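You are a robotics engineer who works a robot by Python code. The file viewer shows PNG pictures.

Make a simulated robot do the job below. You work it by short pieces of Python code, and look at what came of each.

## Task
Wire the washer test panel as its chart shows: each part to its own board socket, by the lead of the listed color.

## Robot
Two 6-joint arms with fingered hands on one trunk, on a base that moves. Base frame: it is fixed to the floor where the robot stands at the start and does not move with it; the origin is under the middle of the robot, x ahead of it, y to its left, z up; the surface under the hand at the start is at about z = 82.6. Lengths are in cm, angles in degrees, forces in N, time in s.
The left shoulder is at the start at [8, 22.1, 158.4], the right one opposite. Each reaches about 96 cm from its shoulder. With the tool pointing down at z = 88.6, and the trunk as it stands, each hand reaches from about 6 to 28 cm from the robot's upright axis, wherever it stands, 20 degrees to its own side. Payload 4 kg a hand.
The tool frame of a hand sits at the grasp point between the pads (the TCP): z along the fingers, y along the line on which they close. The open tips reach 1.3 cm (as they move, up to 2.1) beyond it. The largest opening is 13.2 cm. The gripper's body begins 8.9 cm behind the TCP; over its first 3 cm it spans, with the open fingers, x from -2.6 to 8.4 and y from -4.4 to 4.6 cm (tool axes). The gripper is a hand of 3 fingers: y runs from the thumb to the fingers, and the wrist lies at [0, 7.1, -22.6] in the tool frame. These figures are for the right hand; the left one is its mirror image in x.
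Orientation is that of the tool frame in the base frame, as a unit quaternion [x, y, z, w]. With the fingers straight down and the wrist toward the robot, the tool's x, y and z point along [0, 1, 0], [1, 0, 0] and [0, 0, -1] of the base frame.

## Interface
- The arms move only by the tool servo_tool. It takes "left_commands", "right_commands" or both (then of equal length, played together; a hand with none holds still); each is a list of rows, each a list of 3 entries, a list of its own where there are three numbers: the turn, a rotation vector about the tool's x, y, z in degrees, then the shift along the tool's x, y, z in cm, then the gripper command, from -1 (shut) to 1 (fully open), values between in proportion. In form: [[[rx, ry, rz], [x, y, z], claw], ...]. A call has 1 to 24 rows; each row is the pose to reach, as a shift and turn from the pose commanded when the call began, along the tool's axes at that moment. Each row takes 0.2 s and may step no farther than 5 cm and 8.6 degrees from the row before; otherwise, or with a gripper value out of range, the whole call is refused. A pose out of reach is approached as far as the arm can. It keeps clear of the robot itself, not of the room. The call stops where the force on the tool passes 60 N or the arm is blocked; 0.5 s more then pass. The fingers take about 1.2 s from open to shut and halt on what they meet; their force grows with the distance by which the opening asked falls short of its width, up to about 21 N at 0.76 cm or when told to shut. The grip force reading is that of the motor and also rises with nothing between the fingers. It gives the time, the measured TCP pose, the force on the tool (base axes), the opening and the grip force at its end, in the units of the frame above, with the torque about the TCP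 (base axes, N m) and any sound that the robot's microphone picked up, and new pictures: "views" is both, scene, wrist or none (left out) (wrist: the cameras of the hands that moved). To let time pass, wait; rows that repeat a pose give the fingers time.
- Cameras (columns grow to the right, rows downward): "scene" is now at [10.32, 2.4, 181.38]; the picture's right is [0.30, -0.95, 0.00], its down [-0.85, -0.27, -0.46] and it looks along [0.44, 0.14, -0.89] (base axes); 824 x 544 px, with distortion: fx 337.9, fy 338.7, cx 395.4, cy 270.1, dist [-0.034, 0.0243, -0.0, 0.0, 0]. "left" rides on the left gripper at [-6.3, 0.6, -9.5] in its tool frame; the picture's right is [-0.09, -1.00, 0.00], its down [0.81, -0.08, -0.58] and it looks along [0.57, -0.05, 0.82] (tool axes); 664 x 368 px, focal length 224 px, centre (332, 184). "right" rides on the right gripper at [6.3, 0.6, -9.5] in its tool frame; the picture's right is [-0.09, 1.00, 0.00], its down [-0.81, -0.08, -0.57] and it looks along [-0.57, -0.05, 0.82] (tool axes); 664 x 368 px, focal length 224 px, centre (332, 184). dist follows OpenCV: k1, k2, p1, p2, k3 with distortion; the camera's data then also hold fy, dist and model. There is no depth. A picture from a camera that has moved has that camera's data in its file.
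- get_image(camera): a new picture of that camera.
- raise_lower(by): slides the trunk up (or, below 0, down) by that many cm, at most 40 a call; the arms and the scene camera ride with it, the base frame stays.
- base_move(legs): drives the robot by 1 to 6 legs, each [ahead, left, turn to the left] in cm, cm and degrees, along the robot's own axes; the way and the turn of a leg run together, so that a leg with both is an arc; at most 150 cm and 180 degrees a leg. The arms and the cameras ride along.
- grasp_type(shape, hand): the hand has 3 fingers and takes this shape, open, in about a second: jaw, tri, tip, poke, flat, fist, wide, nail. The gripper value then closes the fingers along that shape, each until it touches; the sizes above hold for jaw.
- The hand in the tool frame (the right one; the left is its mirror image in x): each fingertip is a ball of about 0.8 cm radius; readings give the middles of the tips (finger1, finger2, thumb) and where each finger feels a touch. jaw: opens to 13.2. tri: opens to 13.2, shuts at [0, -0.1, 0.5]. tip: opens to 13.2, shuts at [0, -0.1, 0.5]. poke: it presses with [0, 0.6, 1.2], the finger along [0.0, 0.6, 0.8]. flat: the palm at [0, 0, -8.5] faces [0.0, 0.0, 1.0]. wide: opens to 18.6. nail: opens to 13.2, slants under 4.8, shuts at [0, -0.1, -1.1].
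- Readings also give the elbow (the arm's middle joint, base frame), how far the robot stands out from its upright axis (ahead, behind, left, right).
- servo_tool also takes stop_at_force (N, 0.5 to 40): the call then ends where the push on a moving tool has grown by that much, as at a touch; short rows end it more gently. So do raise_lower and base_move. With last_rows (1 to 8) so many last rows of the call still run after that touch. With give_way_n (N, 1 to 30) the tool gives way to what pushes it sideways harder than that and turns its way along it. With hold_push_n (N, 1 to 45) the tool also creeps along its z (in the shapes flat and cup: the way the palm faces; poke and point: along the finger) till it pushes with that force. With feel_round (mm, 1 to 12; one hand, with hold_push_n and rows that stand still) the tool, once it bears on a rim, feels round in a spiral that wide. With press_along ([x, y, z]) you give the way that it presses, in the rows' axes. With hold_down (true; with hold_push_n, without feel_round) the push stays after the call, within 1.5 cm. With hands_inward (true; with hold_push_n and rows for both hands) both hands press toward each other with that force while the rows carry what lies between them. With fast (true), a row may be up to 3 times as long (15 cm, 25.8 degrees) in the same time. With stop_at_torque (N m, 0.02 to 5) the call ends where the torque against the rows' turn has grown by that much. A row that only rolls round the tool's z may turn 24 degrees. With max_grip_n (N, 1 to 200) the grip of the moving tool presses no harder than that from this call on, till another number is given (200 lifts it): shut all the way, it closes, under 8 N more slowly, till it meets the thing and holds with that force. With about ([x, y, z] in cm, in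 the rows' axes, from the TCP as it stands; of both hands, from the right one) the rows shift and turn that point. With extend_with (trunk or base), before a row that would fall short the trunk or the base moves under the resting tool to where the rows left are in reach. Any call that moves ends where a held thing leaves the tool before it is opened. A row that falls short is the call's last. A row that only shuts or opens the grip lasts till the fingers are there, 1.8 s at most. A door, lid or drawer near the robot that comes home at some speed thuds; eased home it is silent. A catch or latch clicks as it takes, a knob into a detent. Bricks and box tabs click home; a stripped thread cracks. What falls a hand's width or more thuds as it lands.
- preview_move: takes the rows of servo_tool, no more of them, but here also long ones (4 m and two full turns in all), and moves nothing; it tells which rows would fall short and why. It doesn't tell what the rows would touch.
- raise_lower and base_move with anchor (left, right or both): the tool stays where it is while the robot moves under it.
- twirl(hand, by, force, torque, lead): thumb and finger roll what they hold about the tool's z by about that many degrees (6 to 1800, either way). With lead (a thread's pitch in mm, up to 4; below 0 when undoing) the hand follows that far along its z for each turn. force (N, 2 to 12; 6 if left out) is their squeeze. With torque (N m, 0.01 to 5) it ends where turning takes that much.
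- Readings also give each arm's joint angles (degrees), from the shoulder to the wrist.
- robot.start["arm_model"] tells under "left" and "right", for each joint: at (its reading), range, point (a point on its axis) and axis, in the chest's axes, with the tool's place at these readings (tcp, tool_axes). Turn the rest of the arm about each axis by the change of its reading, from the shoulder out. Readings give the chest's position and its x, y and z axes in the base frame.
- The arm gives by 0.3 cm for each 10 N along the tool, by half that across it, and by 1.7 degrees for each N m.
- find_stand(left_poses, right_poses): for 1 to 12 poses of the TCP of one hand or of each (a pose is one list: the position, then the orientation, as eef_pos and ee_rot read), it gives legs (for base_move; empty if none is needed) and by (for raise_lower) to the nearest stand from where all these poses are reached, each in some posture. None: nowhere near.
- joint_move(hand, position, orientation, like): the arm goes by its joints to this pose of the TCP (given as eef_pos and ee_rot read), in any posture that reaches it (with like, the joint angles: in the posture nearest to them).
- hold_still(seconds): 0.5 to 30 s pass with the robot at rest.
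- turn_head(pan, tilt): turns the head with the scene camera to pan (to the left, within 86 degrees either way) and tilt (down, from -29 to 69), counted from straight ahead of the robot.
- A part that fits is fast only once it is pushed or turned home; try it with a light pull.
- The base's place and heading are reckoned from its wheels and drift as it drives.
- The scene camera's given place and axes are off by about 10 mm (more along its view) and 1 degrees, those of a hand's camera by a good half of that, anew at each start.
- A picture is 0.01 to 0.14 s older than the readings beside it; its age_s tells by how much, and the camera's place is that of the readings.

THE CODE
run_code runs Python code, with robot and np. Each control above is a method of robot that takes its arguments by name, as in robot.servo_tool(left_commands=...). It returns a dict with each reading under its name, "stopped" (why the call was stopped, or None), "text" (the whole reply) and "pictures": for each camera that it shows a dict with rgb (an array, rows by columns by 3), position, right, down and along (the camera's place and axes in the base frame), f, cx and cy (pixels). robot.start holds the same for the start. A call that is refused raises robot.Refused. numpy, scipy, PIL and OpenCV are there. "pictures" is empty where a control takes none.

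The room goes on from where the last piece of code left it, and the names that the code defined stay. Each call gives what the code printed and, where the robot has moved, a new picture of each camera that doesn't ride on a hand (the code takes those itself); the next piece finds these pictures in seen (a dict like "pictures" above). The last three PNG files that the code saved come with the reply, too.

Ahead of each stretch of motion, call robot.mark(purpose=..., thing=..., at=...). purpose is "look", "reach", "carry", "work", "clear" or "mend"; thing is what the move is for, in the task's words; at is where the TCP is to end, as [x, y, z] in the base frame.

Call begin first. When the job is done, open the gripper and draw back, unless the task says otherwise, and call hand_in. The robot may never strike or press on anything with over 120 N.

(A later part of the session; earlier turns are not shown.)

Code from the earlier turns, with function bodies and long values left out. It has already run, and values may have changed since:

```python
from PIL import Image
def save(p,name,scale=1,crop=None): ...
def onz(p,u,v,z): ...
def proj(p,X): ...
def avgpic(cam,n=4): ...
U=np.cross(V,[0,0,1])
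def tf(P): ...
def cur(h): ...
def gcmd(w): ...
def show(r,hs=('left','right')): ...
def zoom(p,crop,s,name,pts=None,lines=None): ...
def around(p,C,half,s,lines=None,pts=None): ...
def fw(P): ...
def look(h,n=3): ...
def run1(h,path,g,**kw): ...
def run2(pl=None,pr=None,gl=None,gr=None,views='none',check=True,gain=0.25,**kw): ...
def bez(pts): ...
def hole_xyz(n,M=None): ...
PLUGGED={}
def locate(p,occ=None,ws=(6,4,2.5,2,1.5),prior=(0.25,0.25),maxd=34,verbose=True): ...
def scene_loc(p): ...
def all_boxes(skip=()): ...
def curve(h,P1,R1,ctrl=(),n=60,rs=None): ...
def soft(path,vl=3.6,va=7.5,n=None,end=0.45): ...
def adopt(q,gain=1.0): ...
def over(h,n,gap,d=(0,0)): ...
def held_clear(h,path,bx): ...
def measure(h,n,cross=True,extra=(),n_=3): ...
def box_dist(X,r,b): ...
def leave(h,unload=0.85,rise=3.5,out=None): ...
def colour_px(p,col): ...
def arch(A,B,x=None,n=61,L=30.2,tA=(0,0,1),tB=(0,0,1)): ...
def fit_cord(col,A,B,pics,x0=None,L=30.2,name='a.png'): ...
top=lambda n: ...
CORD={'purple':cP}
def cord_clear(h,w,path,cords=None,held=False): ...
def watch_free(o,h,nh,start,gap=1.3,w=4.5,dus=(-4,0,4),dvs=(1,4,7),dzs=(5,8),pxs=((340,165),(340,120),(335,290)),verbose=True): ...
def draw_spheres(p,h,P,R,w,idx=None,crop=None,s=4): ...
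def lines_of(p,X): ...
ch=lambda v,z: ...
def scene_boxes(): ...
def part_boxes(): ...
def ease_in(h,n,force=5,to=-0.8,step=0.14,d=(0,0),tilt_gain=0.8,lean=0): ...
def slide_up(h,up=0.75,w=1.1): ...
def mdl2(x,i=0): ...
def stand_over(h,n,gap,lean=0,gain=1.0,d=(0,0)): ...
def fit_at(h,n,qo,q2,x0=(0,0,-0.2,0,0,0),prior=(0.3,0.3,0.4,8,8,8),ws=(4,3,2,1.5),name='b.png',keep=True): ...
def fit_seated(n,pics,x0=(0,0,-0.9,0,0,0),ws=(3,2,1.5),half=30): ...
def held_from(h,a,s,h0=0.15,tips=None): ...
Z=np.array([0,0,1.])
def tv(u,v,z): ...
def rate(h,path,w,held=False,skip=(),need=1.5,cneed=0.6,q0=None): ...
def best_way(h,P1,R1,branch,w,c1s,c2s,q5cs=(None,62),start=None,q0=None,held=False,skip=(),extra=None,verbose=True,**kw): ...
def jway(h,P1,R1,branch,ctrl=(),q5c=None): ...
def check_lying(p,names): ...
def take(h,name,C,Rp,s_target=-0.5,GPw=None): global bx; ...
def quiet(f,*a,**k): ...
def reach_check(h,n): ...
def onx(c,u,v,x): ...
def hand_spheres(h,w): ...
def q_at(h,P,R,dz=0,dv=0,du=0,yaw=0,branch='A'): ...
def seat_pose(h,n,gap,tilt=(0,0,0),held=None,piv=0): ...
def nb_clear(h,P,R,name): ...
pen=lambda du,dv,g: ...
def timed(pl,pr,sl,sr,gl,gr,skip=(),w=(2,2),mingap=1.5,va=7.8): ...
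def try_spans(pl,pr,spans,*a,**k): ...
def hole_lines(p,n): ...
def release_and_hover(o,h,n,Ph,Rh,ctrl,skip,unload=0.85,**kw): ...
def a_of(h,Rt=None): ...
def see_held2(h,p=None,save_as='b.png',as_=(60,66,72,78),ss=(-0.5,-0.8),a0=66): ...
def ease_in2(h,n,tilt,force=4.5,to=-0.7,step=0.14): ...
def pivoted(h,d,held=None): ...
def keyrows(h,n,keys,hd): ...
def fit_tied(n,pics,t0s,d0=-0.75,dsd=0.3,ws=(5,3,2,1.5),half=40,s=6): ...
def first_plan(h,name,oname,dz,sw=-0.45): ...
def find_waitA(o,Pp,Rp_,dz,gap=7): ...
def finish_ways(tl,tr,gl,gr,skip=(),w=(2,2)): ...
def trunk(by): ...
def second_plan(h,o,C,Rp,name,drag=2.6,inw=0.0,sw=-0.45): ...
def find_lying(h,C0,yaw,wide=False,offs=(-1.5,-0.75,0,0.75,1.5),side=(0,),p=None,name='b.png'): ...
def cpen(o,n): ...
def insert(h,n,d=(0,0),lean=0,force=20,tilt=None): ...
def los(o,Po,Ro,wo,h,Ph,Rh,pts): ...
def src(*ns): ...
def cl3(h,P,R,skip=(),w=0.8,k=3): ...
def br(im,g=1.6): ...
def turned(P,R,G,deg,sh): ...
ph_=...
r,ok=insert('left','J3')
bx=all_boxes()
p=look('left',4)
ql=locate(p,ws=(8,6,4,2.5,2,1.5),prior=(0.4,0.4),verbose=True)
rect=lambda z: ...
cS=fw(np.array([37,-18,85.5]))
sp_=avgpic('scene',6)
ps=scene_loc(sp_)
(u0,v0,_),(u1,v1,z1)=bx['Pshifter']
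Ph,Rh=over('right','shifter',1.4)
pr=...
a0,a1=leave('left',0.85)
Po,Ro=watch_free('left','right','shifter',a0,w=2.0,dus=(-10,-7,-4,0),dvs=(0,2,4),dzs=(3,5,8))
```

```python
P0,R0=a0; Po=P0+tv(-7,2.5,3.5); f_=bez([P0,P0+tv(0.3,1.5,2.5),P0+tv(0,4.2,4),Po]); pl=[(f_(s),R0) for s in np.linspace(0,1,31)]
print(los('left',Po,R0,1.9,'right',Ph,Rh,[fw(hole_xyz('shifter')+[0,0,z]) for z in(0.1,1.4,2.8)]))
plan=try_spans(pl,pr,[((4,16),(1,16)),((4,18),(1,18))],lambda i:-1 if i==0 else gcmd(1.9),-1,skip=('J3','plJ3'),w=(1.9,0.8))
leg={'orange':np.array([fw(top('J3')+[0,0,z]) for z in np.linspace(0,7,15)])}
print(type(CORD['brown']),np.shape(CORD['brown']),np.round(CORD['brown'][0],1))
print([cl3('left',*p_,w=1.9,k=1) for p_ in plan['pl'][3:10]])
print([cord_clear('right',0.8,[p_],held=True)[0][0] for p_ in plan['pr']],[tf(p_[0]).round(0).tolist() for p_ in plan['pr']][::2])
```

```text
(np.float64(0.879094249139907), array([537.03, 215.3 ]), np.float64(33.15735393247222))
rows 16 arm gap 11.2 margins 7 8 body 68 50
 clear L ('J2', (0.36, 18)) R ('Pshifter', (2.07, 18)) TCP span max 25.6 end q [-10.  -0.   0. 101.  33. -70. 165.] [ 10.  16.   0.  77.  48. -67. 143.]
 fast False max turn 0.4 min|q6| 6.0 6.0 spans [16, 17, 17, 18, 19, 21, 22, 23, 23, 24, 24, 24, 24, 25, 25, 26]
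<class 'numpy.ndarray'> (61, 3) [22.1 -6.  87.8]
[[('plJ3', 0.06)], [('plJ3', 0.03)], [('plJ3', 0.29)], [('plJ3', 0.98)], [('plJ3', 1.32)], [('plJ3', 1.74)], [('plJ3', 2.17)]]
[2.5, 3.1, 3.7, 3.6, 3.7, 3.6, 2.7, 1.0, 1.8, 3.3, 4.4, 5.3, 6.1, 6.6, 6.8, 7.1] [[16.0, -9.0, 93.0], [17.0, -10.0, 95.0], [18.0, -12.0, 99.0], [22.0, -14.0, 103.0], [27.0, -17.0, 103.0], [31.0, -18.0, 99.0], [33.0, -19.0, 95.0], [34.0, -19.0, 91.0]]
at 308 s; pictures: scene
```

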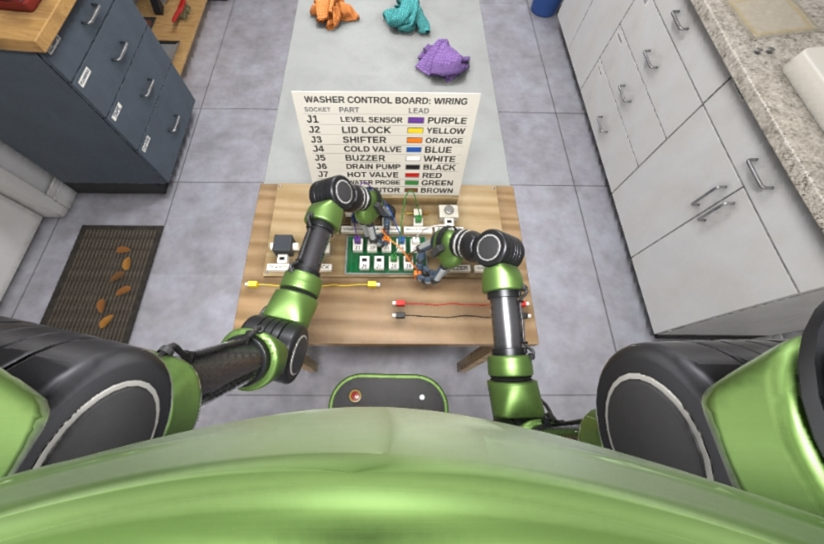

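```python
P1=P0-U*0.35; f_=bez([P1,P1+tv(0,1.5,2.5),P1+tv(0.3,4.2,4),Po]); pl=[(f_(s),R0) for s in np.linspace(0,1,31)]
plan=try_spans(pl,pr,[((4,16),(1,16)),((4,18),(1,18))],lambda i:-1 if i==0 else gcmd(1.9),-1,skip=('J3','plJ3'),w=(1.9,0.8))
plan['pl'][0]=(P0,R0); plan['pl'][1]=(P0-U*0.1,R0)
print([cl3('left',*p_,w=1.9,k=1) for p_ in plan['pl'][3:8]])
robot.mark(purpose='carry',thing='orange plug to shifter socket',at=[float(x) for x in Ph])
r=run2(**plan); show(r)
if not r['stopped']:
    see_held2('right'); qo,qx,off=measure('right','shifter'); save(qx[0],'c.png',2)
```

```text
rows 16 arm gap 11.1 margins 7 8 body 68 50
 clear L ('J2', (0.36, 18)) R ('Pshifter', (2.07, 18)) TCP span max 25.6 end q [-10.  -0.   0. 101.  33. -70. 165.] [ 10.  16.   0.  77.  48. -67. 143.]
 fast False max turn 0.4 min|q6| 6.0 6.0 spans [16, 16, 17, 18, 19, 20, 22, 23, 23, 24, 24, 24, 25, 25, 25, 26]
[[('J2', 0.36)], [('plJ3', 0.41)], [('plJ3', 0.43)], [('plJ3', 0.65)], [('plJ3', 1.07)]]
t 311.2 stopped None
left TCP(table) [21.27  3.   91.01] F [1.3, -1.0, -0.2] w 1.9 gf 0.0 q [-10.4, -0.4, 0.0, 101.4, 32.4, -69.6, 165.3] tips [[-1.2, 1.73, 0.5], [1.18, 1.89, 0.49], [0.0, -1.77, 0.35]]
right TCP(table) [ 34.73 -18.75  89.98] F [0.0, -0.3, 0.1] w 0.44 gf 21.2 q [9.6, 15.7, 0.0, 76.5, 48.9, -66.7, 141.9] tips [[1.12, -0.18, 0.04], [-1.21, 1.36, 0.49], [0.01, -1.01, 0.3]]
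   right_touch : [None, [-0.91, 0.82, 0.5], [-0.13, -0.38, 0.33]]
   left joints allow a turn about the tool's z of : [90.0, 0.0]
   right joints allow a turn about the tool's z of : [20.0, -100.0]
score 17.4 scale 0.961 sd [0.06 0.04 0.08 1.14 0.86 1.48] n 21 med px 0.1 a 62.1    tips in plug frame [[-0.59, 1.06, 1.64], [-0.99, -1.37, 0.25], [-0.98, 1.3, 0.31]] nose tip in tool [0.56 0.49 3.22] 
right fused: change [ 0.01 -0.03  0.01  3.48 -2.44 -1.59] k [0.974, 1.049] a 59.8 cross pts [103] tips [[-0.56, 1.17, 1.58], [-0.95, -1.35, 0.35], [-1.01, 1.32, 0.25]]
nose against shifter [-0.05 -0.02  1.13] tilt [-4.3   0.77 -3.75]
at 311 s; pictures: scene, b.png, a.png, c.png
```

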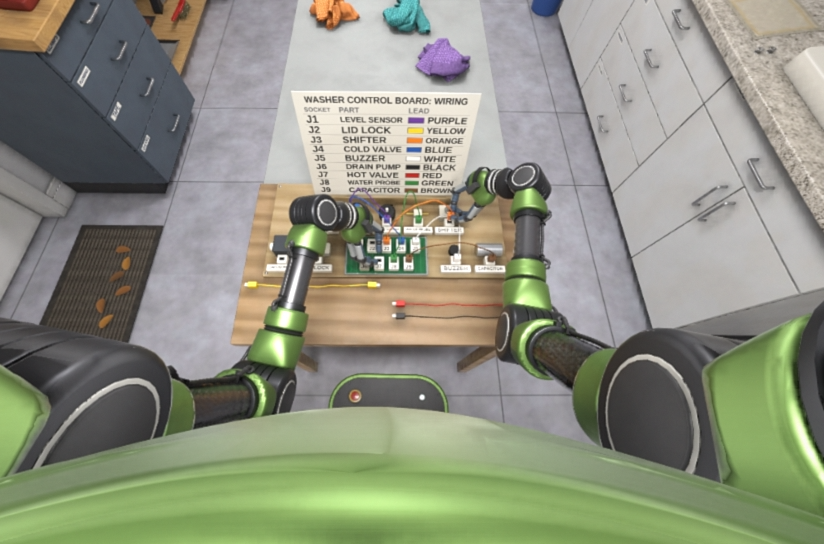

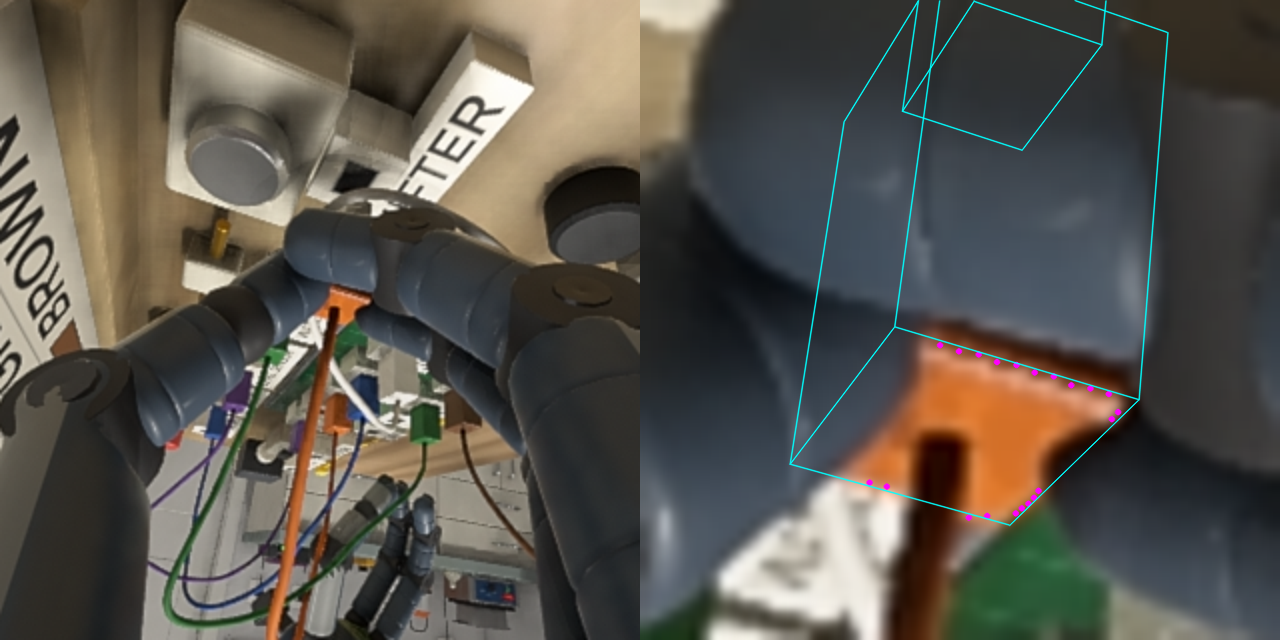

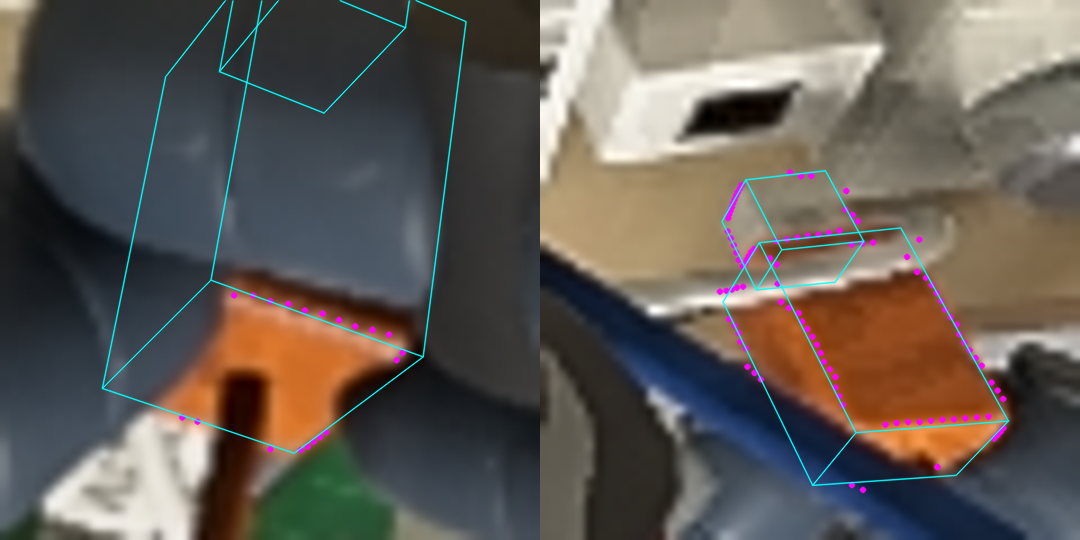

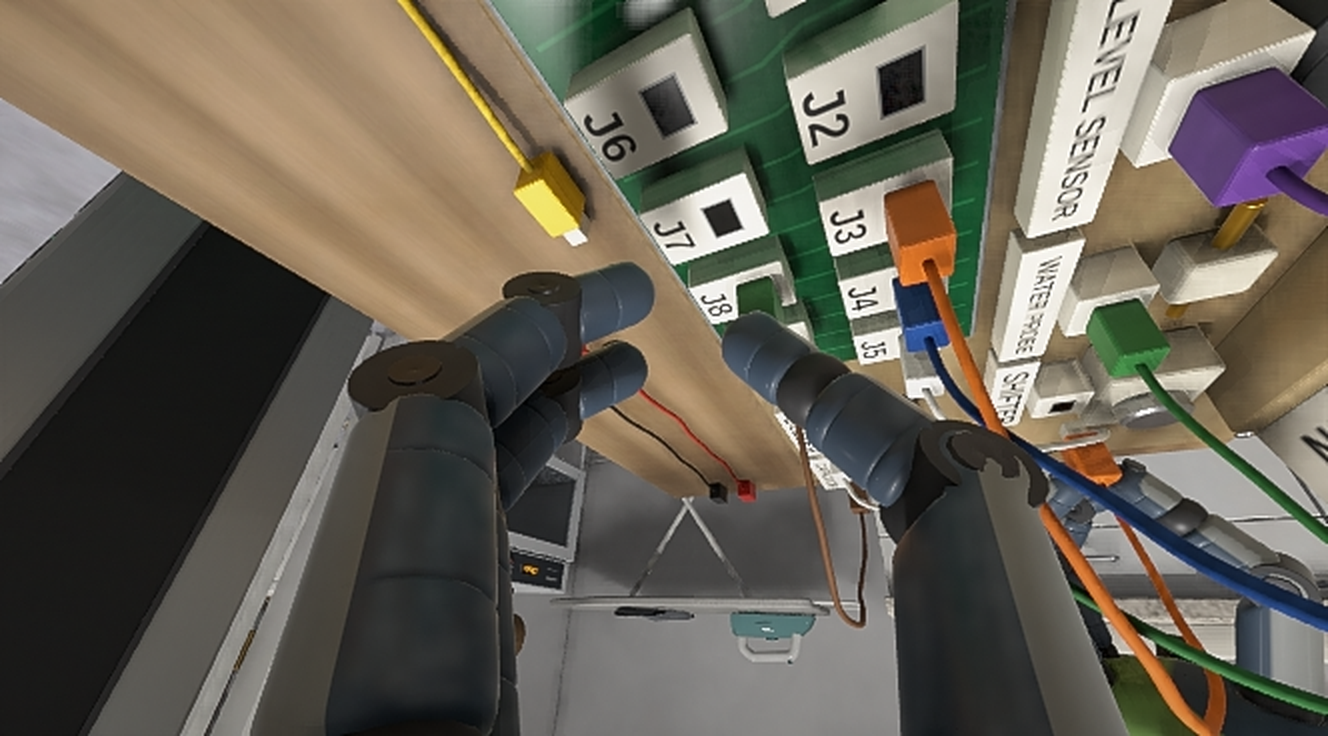

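```python
ps=scene_loc(avgpic('scene',6))
Image.fromarray(np.hstack([around(ps,fw(np.array([29,-13,88.])),55,6),around(qo,fw(np.array([30,-15,87.5])),110,3)])).save('a.png')
save(qo,'b.png',2)
```

```text
at 311 s; pictures: a.png, b.png
```

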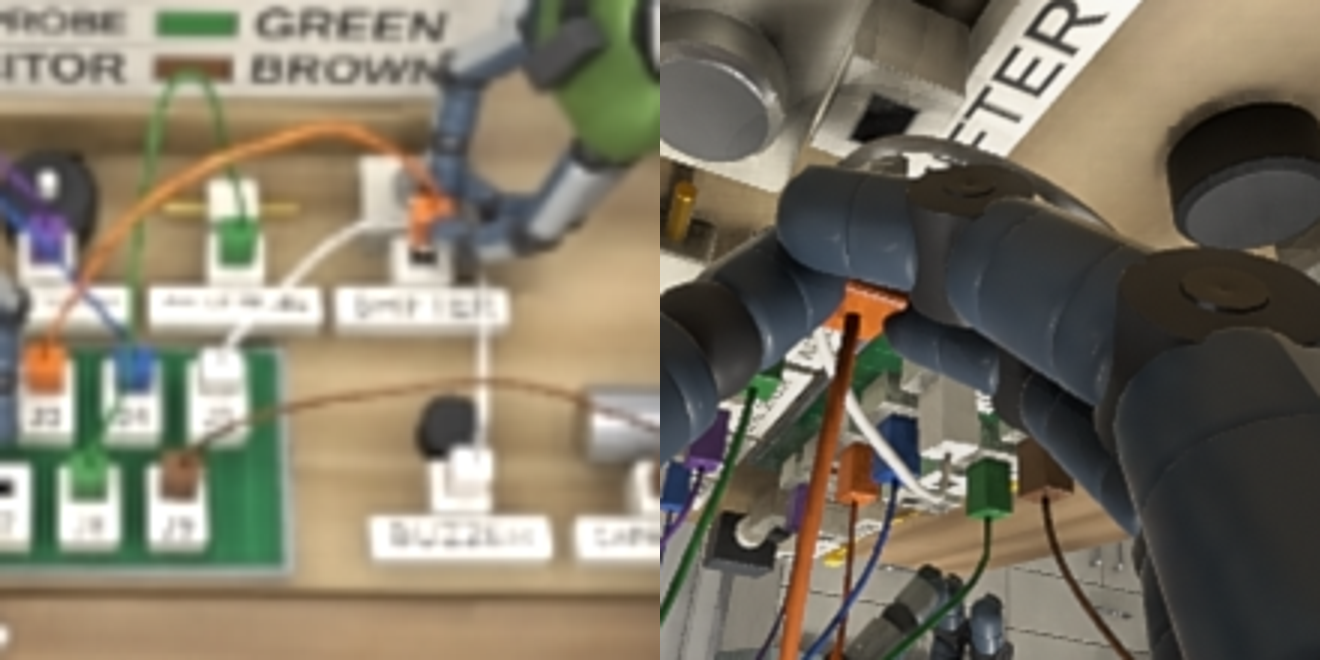

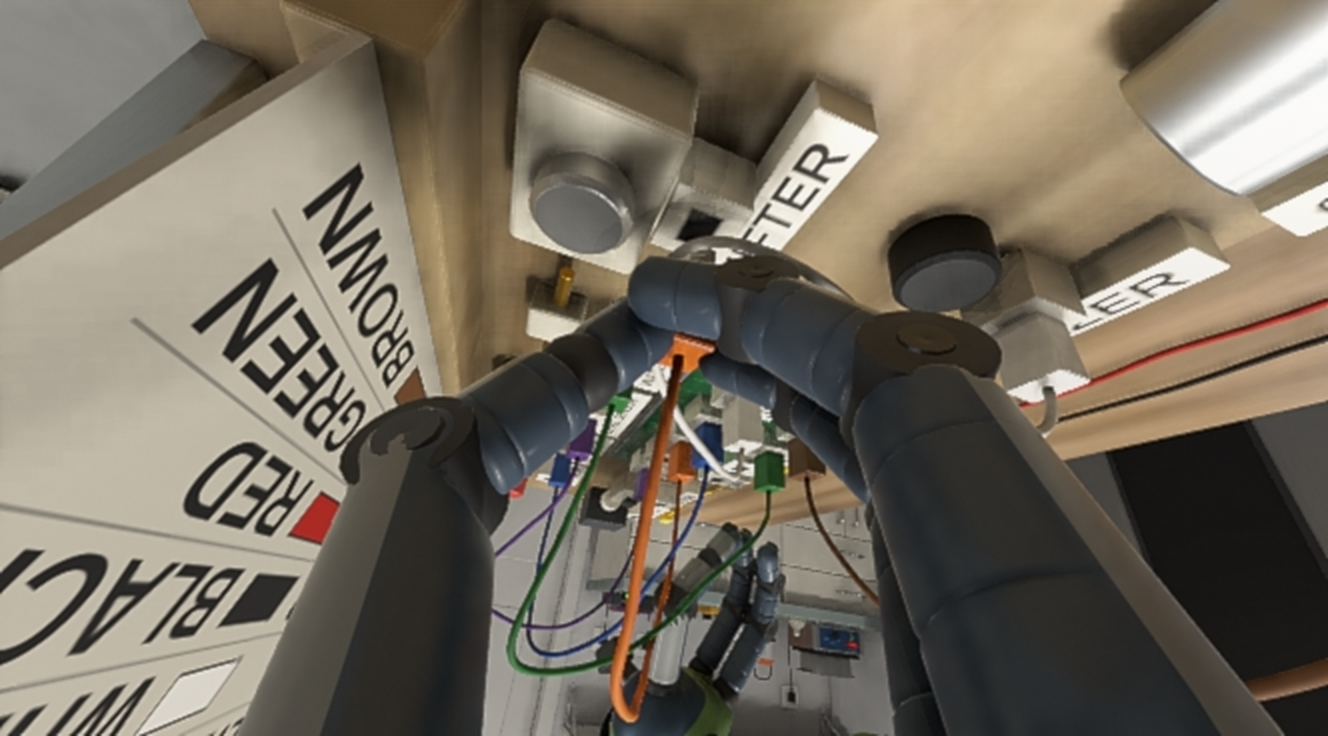

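```python
h='right'; P,R=cur(h); P1=P+tv(0.5,-0.6,6.5); print(q_at(h,P1,R),cl3(h,P1,R))
robot.mark(purpose='mend',thing='free the white cord from the orange plug',at=[float(x) for x in P1])
r=run1(h,soft(curve(h,P1,R),n=6),-1,stop_at_force=4); print(r['stopped'],r['right_contact_force'],r.get('heard'))
ps=scene_loc(avgpic('scene',4)); pr_=look('right',3); pl_=look('left',3)
Image.fromarray(np.hstack([around(ps,fw(np.array([29,-13,90.])),55,6),around(pl_,fw(np.array([33,-16,91.])),66,5)])).save('a.png'); save(pr_,'b.png',2)
```

```text
[ 10.14  17.17   0.    85.32  46.53 -73.79 149.79] [('chart6', 3.57), ('chart7', 3.76), ('chart8', 4.17)]
None [0.3, 0.0, -0.5] None
at 315 s; pictures: scene, a.png, b.png
```

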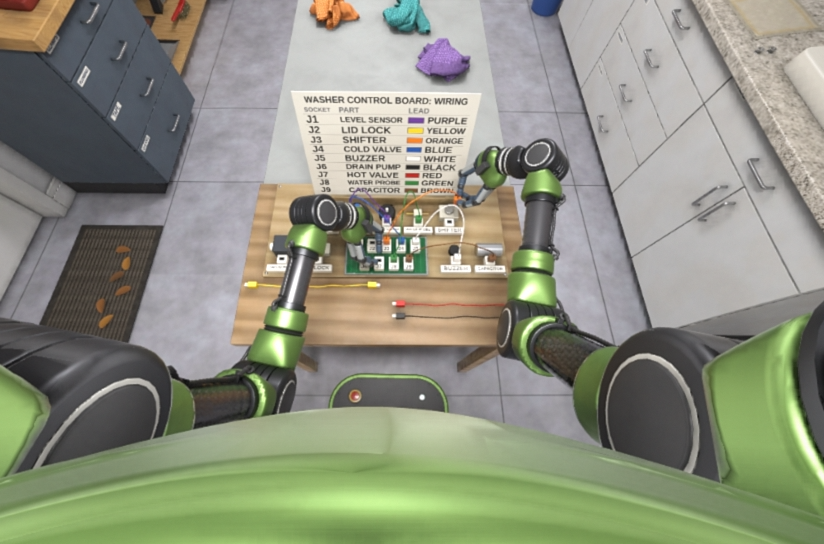

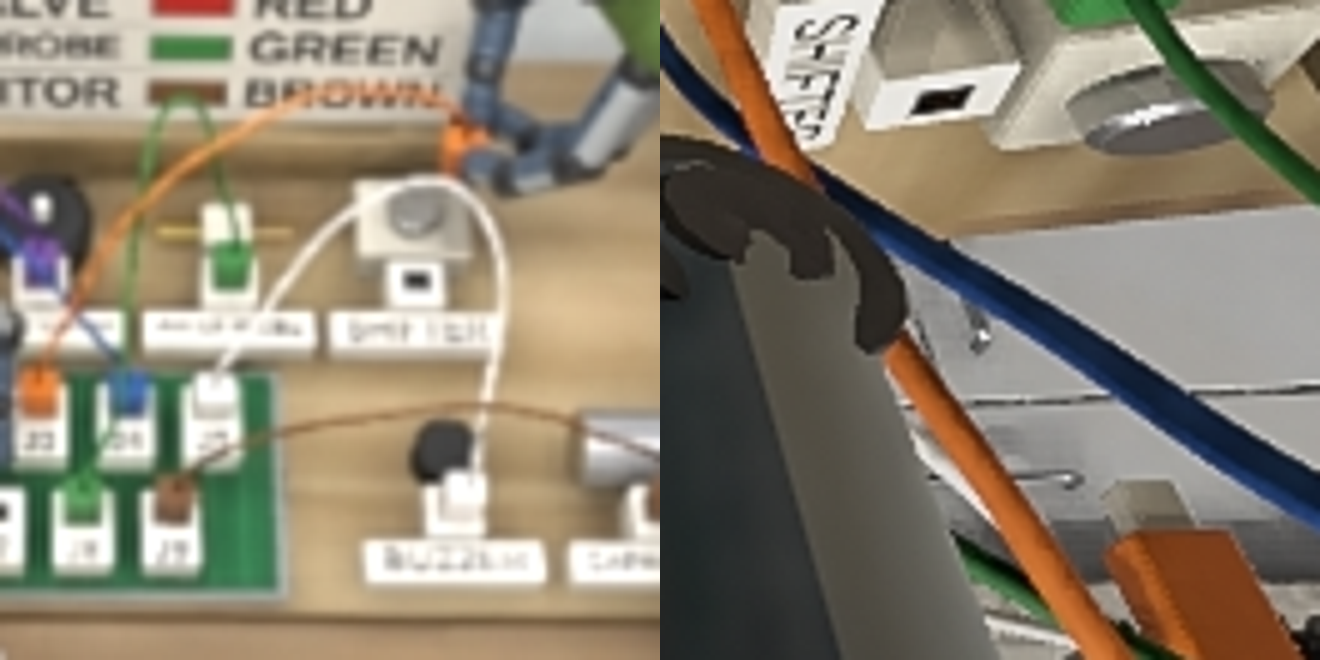

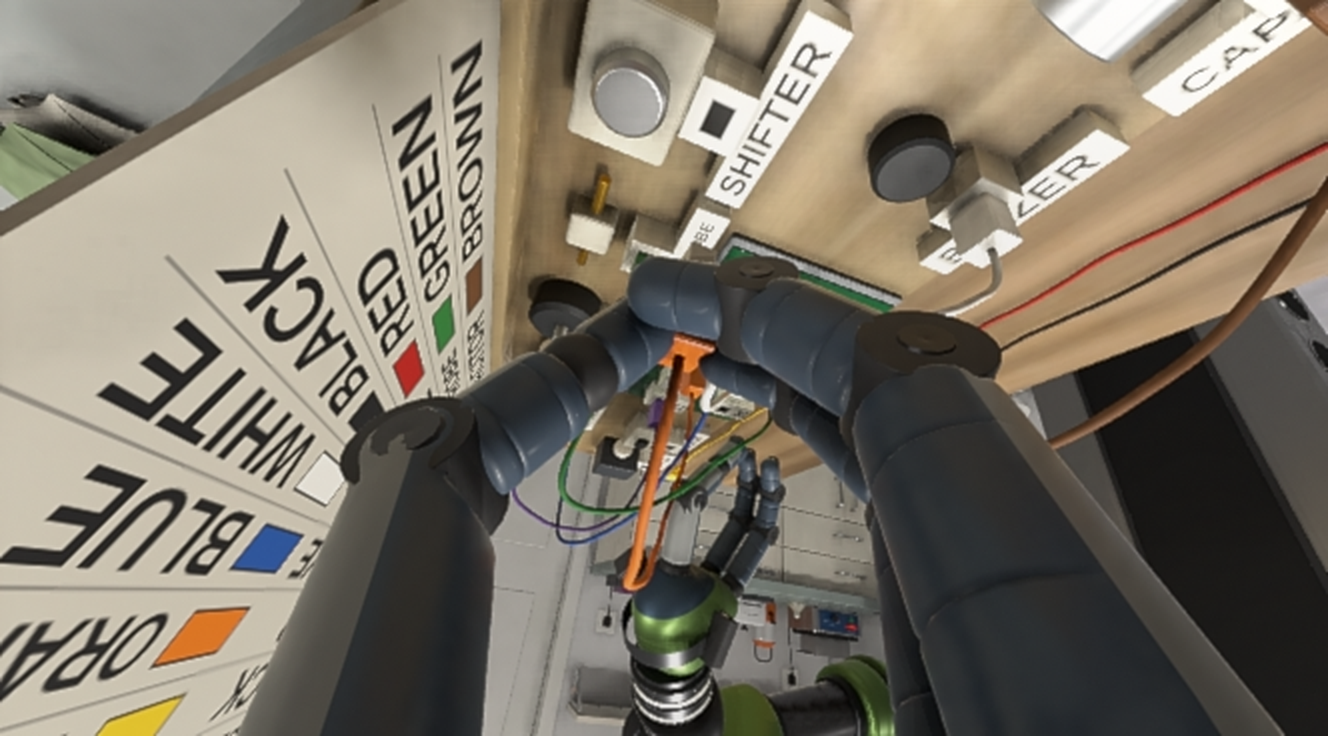

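```python
c0=proj(ps,fw(np.array([29,-13,90.]))[None])[0]
def zs(u,v): return (round(c0[0])-55+u/6,round(c0[1])-55+v/6)
for uv in((425,178),(490,225),(350,210),(280,295),(503,300)):
    print(uv,[tf(onz(ps,*zs(*uv),z)).round(1).tolist() for z in(90,93,96,99)])
P,R=cur('right'); S=hand_spheres('right',0.8); X=np.array([tf(x) for x in P+S[:,:3]@R.T]); print(X[[0,5,11,17,18,23,29,35,36,41]].round(1).tolist())
save(pl_,'b.png',2); print(np.round(CORD['white'][::10],1).tolist())
```

```text
(425, 178) [[37.1, -17.9, 90.0], [35.1, -17.3, 93.0], [33.1, -16.7, 96.0], [31.0, -16.0, 99.0]]
(490, 225) [[34.6, -20.8, 90.0], [32.7, -20.0, 93.0], [30.7, -19.3, 96.0], [28.8, -18.5, 99.0]]
(350, 210) [[35.3, -14.3, 90.0], [33.4, -13.8, 93.0], [31.4, -13.3, 96.0], [29.4, -12.8, 99.0]]
(280, 295) [[30.8, -10.9, 90.0], [29.0, -10.6, 93.0], [27.2, -10.2, 96.0], [25.4, -9.8, 99.0]]
(503, 300) [[30.6, -21.1, 90.0], [28.8, -20.3, 93.0], [27.1, -19.5, 96.0], [25.3, -18.8, 99.0]]
[[33.4, -18.7, 96.3], [32.2, -20.1, 97.6], [31.0, -22.0, 100.1], [32.4, -23.8, 105.0], [35.8, -20.2, 95.9], [34.3, -21.6, 96.9], [32.8, -23.6, 99.2], [33.4, -25.7, 104.0], [36.0, -18.9, 96.4], [37.4, -18.9, 98.1]]
[[27.5, -8.0, 87.8], [27.2, -8.7, 93.6], [26.2, -10.8, 97.8], [25.0, -13.5, 99.4], [23.7, -16.2, 97.8], [22.7, -18.3, 93.6], [22.4, -19.0, 87.8]]
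at 315 s; pictures: b.png
```

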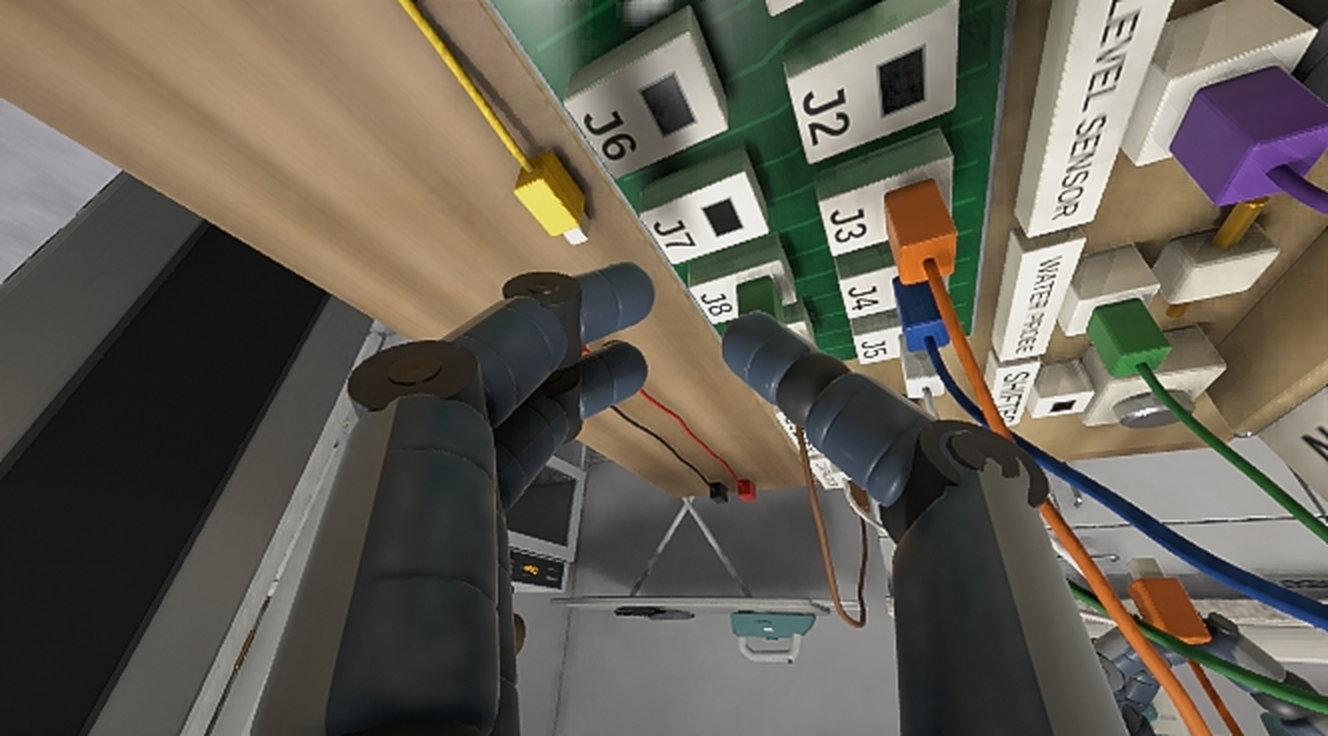

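```python
h='right'; P,R=cur(h); P1=P+tv(1.0,-3.0,0); print(cl3(h,P1,R))
r=run1(h,soft(curve(h,P1,R,ctrl=[P+tv(1.0,-1,1)]),n=4),-1,stop_at_force=4); print(r['stopped'],r['right_contact_force'],r.get('heard'))
ps=scene_loc(avgpic('scene',4)); pr_=look('right',3); pl_=look('left',3)
Image.fromarray(np.hstack([around(ps,fw(np.array([29,-13,90.])),55,6),around(pl_,fw(np.array([33,-16,93.])),66,5)])).save('a.png'); save(pr_,'b.png',2)
```

```text
[('chart6', 2.88), ('chart7', 2.99), ('chart8', 3.38)]
None [-0.1, -0.2, 0.0] None
at 317 s; pictures: scene, a.png, b.png
```

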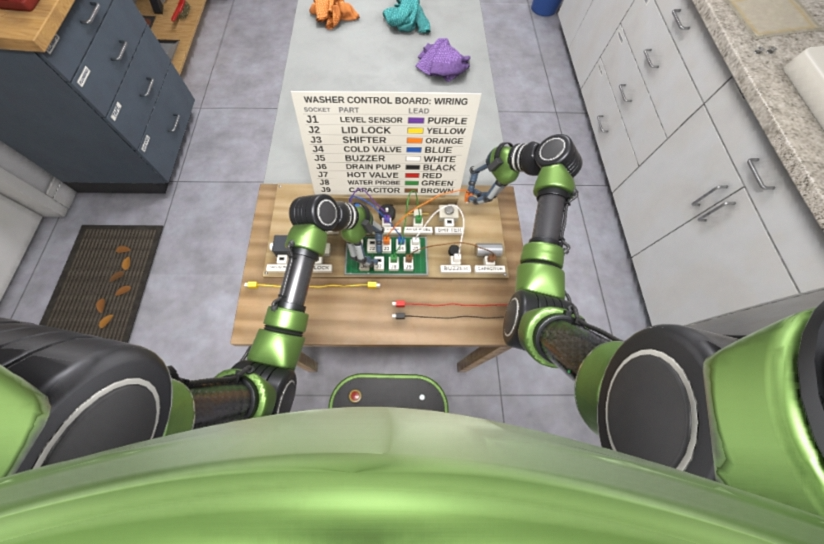

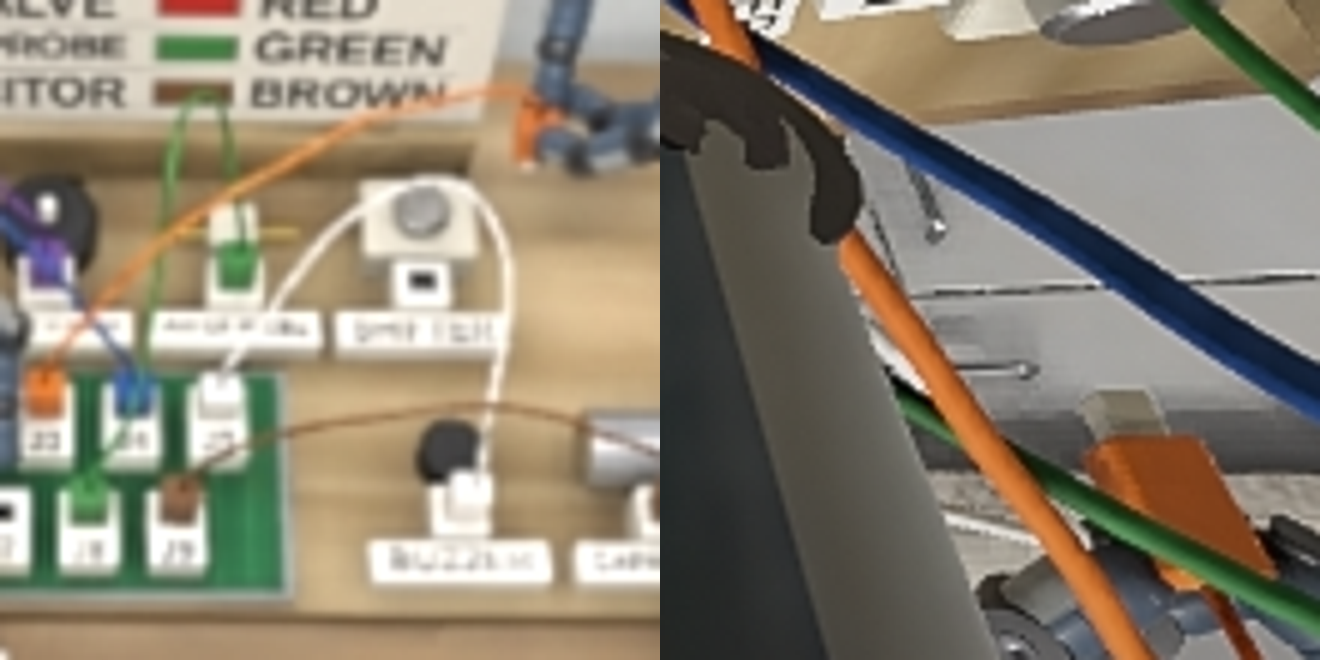

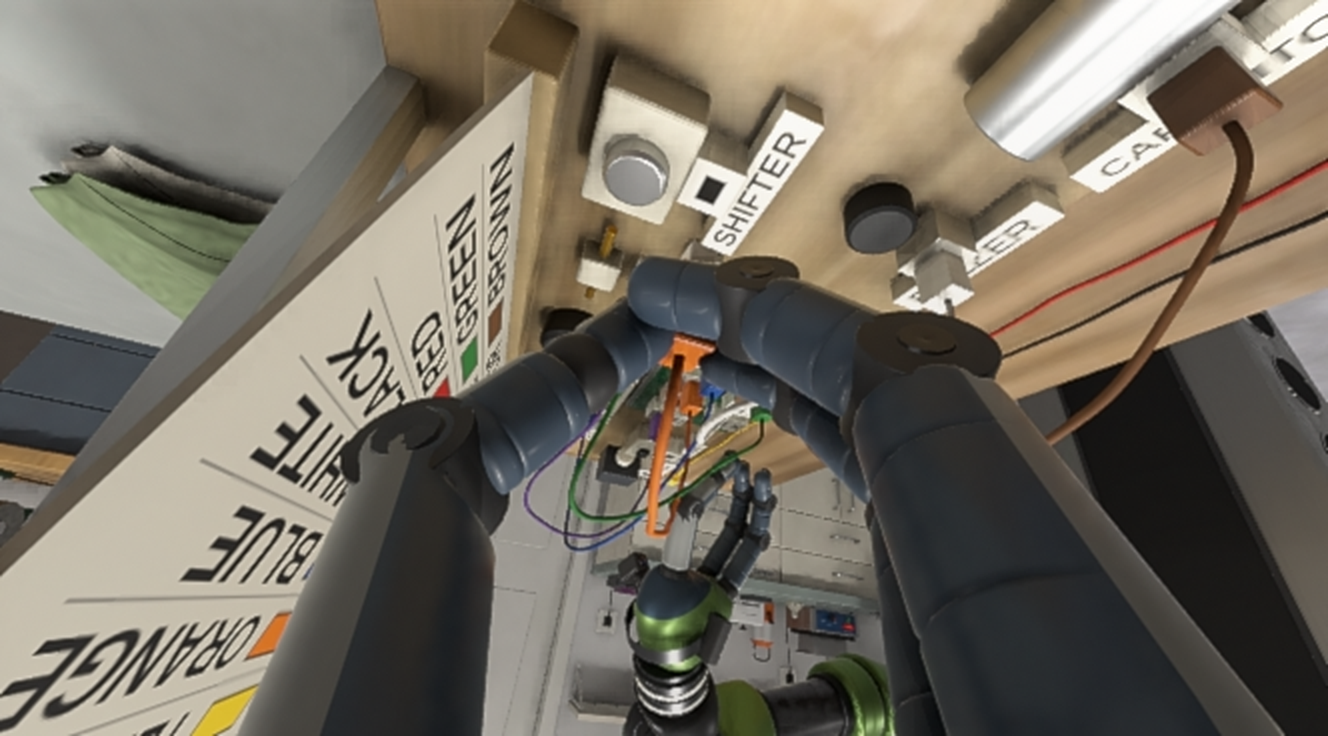

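```python
qr=locate(pr_,verbose=True); c0=proj(ps,fw(np.array([29,-13,90.]))[None])[0]
Image.fromarray(zoom(qr,(320,170,420,250),10,None)).save('a.png')
sp_pts=[(235,355),(280,295),(320,240),(360,205),(425,178),(470,195),(497,240),(507,300),(497,380),(485,460)]
rays=[(onz(ps,*zs(*uv),88.),onz(ps,*zs(*uv),101.)) for uv in sp_pts]
ls=[]
for a,b in rays:
    ls+=lines_of(qr,[a,b])
pts=np.array([proj(qr,(a+(b-a)*(z-88)/13)[None])[0] for a,b in rays for z in(90,92,94,96,98)])
Image.fromarray(zoom(qr,(280,130,480,260),6,None,pts=pts,lines=ls)).save('b.png')
```

```text
located: shift [ 0.07 -0.05  0.12] turn [-0.06 -0.1   0.05] n 97 med px 0.15 sd [0.07 0.07 0.06]
at 317 s; pictures: a.png, b.png
```

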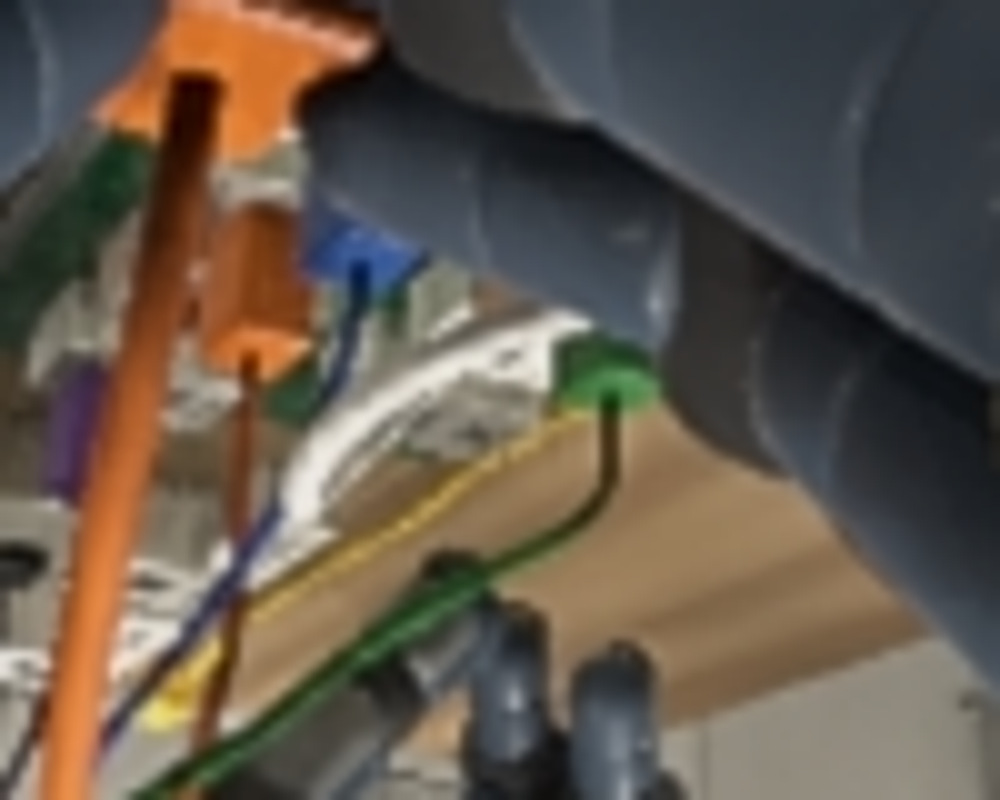

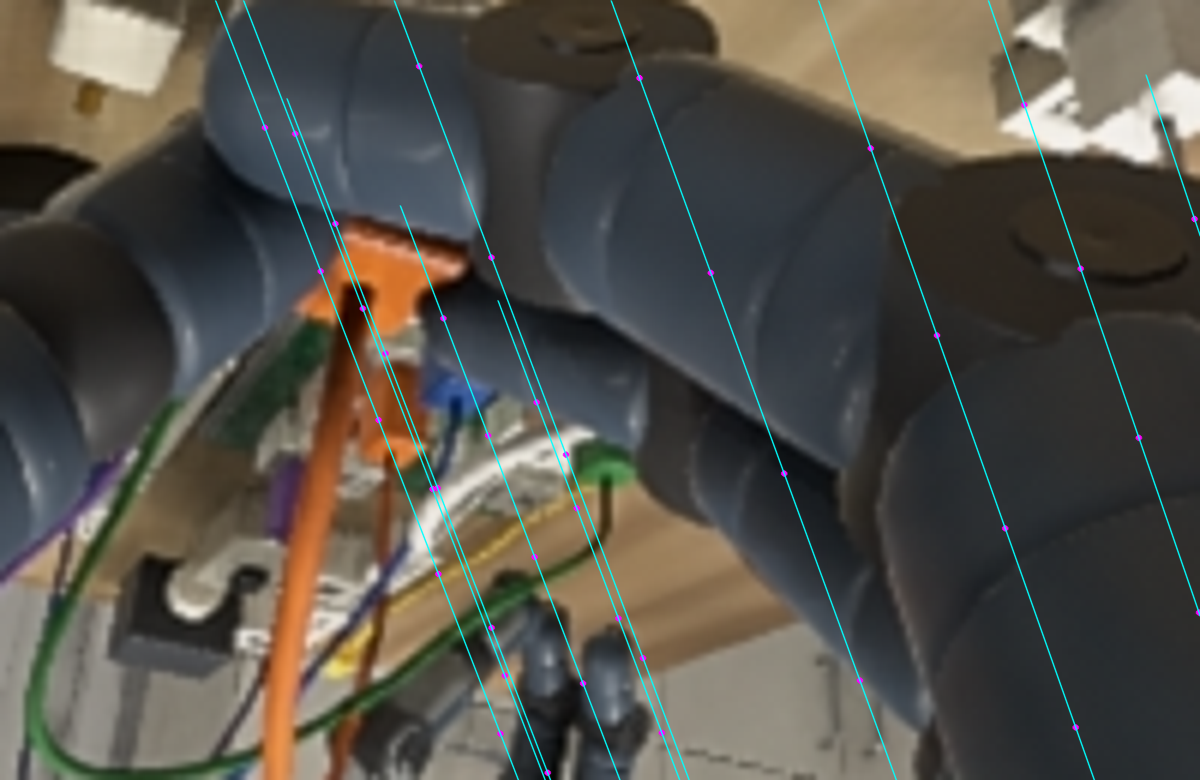

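```python
zz=[90.5,92.8,94.3,95.1,95.5,95.5,95.2,93.8,92,89.5]
Wc=np.array([top('J5')]+[tf(onz(ps,*zs(*uv),z)) for uv,z in zip(sp_pts,zz)]+[top('buzzer')]); s_=np.r_[0,np.cumsum(np.linalg.norm(np.diff(Wc,axis=0),axis=1))]; print(s_[-1],Wc.round(1).tolist())
CORD['white']=np.stack([np.interp(np.linspace(0,s_[-1],61),s_,Wc[:,k]) for k in range(3)],1)
adopt(qr); quiet(see_held2,'right',save_as=None)
h='right'; P,R=cur(h); Ph,Rh=over(h,'shifter',1.2)
path=soft(curve(h,Ph,Rh,ctrl=[P+tv(-0.3,0,-4),Ph+tv(0.5,-2.8,0.3)]),n=6)
print([cord_clear(h,0.8,[p_],held=True)[0][:2] for p_ in path],[cl3(h,*p_,k=1) for p_ in path],held_clear(h,path,bx))
robot.mark(purpose='carry',thing='orange plug to shifter socket',at=[float(x) for x in Ph])
r=run1(h,path,-1,stop_at_force=5); print(r['stopped'],r['right_contact_force'])
see_held2('right'); qo,qx,off=measure('right','shifter')
ps=scene_loc(avgpic('scene',4)); Image.fromarray(around(ps,fw(np.array([29,-13,90.])),55,6)).save('c.png')
```

```text
30.24330712569345 [[27.5, -8.0, 87.8], [27.4, -8.5, 90.5], [29.1, -10.3, 92.8], [31.0, -12.0, 94.3], [32.2, -13.7, 95.1], [33.4, -16.5, 95.5], [32.6, -18.4, 95.5], [30.5, -19.5, 95.2], [28.4, -20.0, 93.8], [25.4, -19.7, 92.0], [22.8, -19.5, 89.5], [22.4, -19.0, 87.8]]
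[(2.9, 'white'), (3.1, 'white'), (3.3, 'white'), (3.0, 'white'), (2.3, 'white'), (1.5, 'white')] [[('chart6', 2.64)], [('chart5', 2.48)], [('chart4', 2.35)], [('chart4', 2.34)], [('Pshifter', 2.05)], [('Pshifter', 1.87)]] [(5.5, 'Pshifter'), (4.1, 'Pshifter'), (2.4, 'Pshifter'), (1.2, 'Pshifter'), (1.0, 'Pshifter'), (1.1, 'Pshifter')]
None [-0.8, -0.4, -0.4]
score 17.2 scale 0.962 sd [0.05 0.04 0.08 1.19 0.83 1.5 ] n 22 med px 0.09 a 62.3    tips in plug frame [[-0.54, 1.05, 1.65], [-1.02, -1.38, 0.28], [-0.92, 1.29, 0.31]] nose tip in tool [0.57 0.38 3.21] 
right fused: change [ 0.   -0.03  0.03  0.14 -2.   -3.14] k [0.969, 1.042] a 60.5 cross pts [112] tips [[-0.55, 1.05, 1.64], [-0.94, -1.4, 0.29], [-0.98, 1.27, 0.31]]
nose against shifter [-0.3  -0.03  1.14] tilt [-2.2   2.68  1.04]
at 321 s; pictures: scene, b.png, a.png, c.png
```

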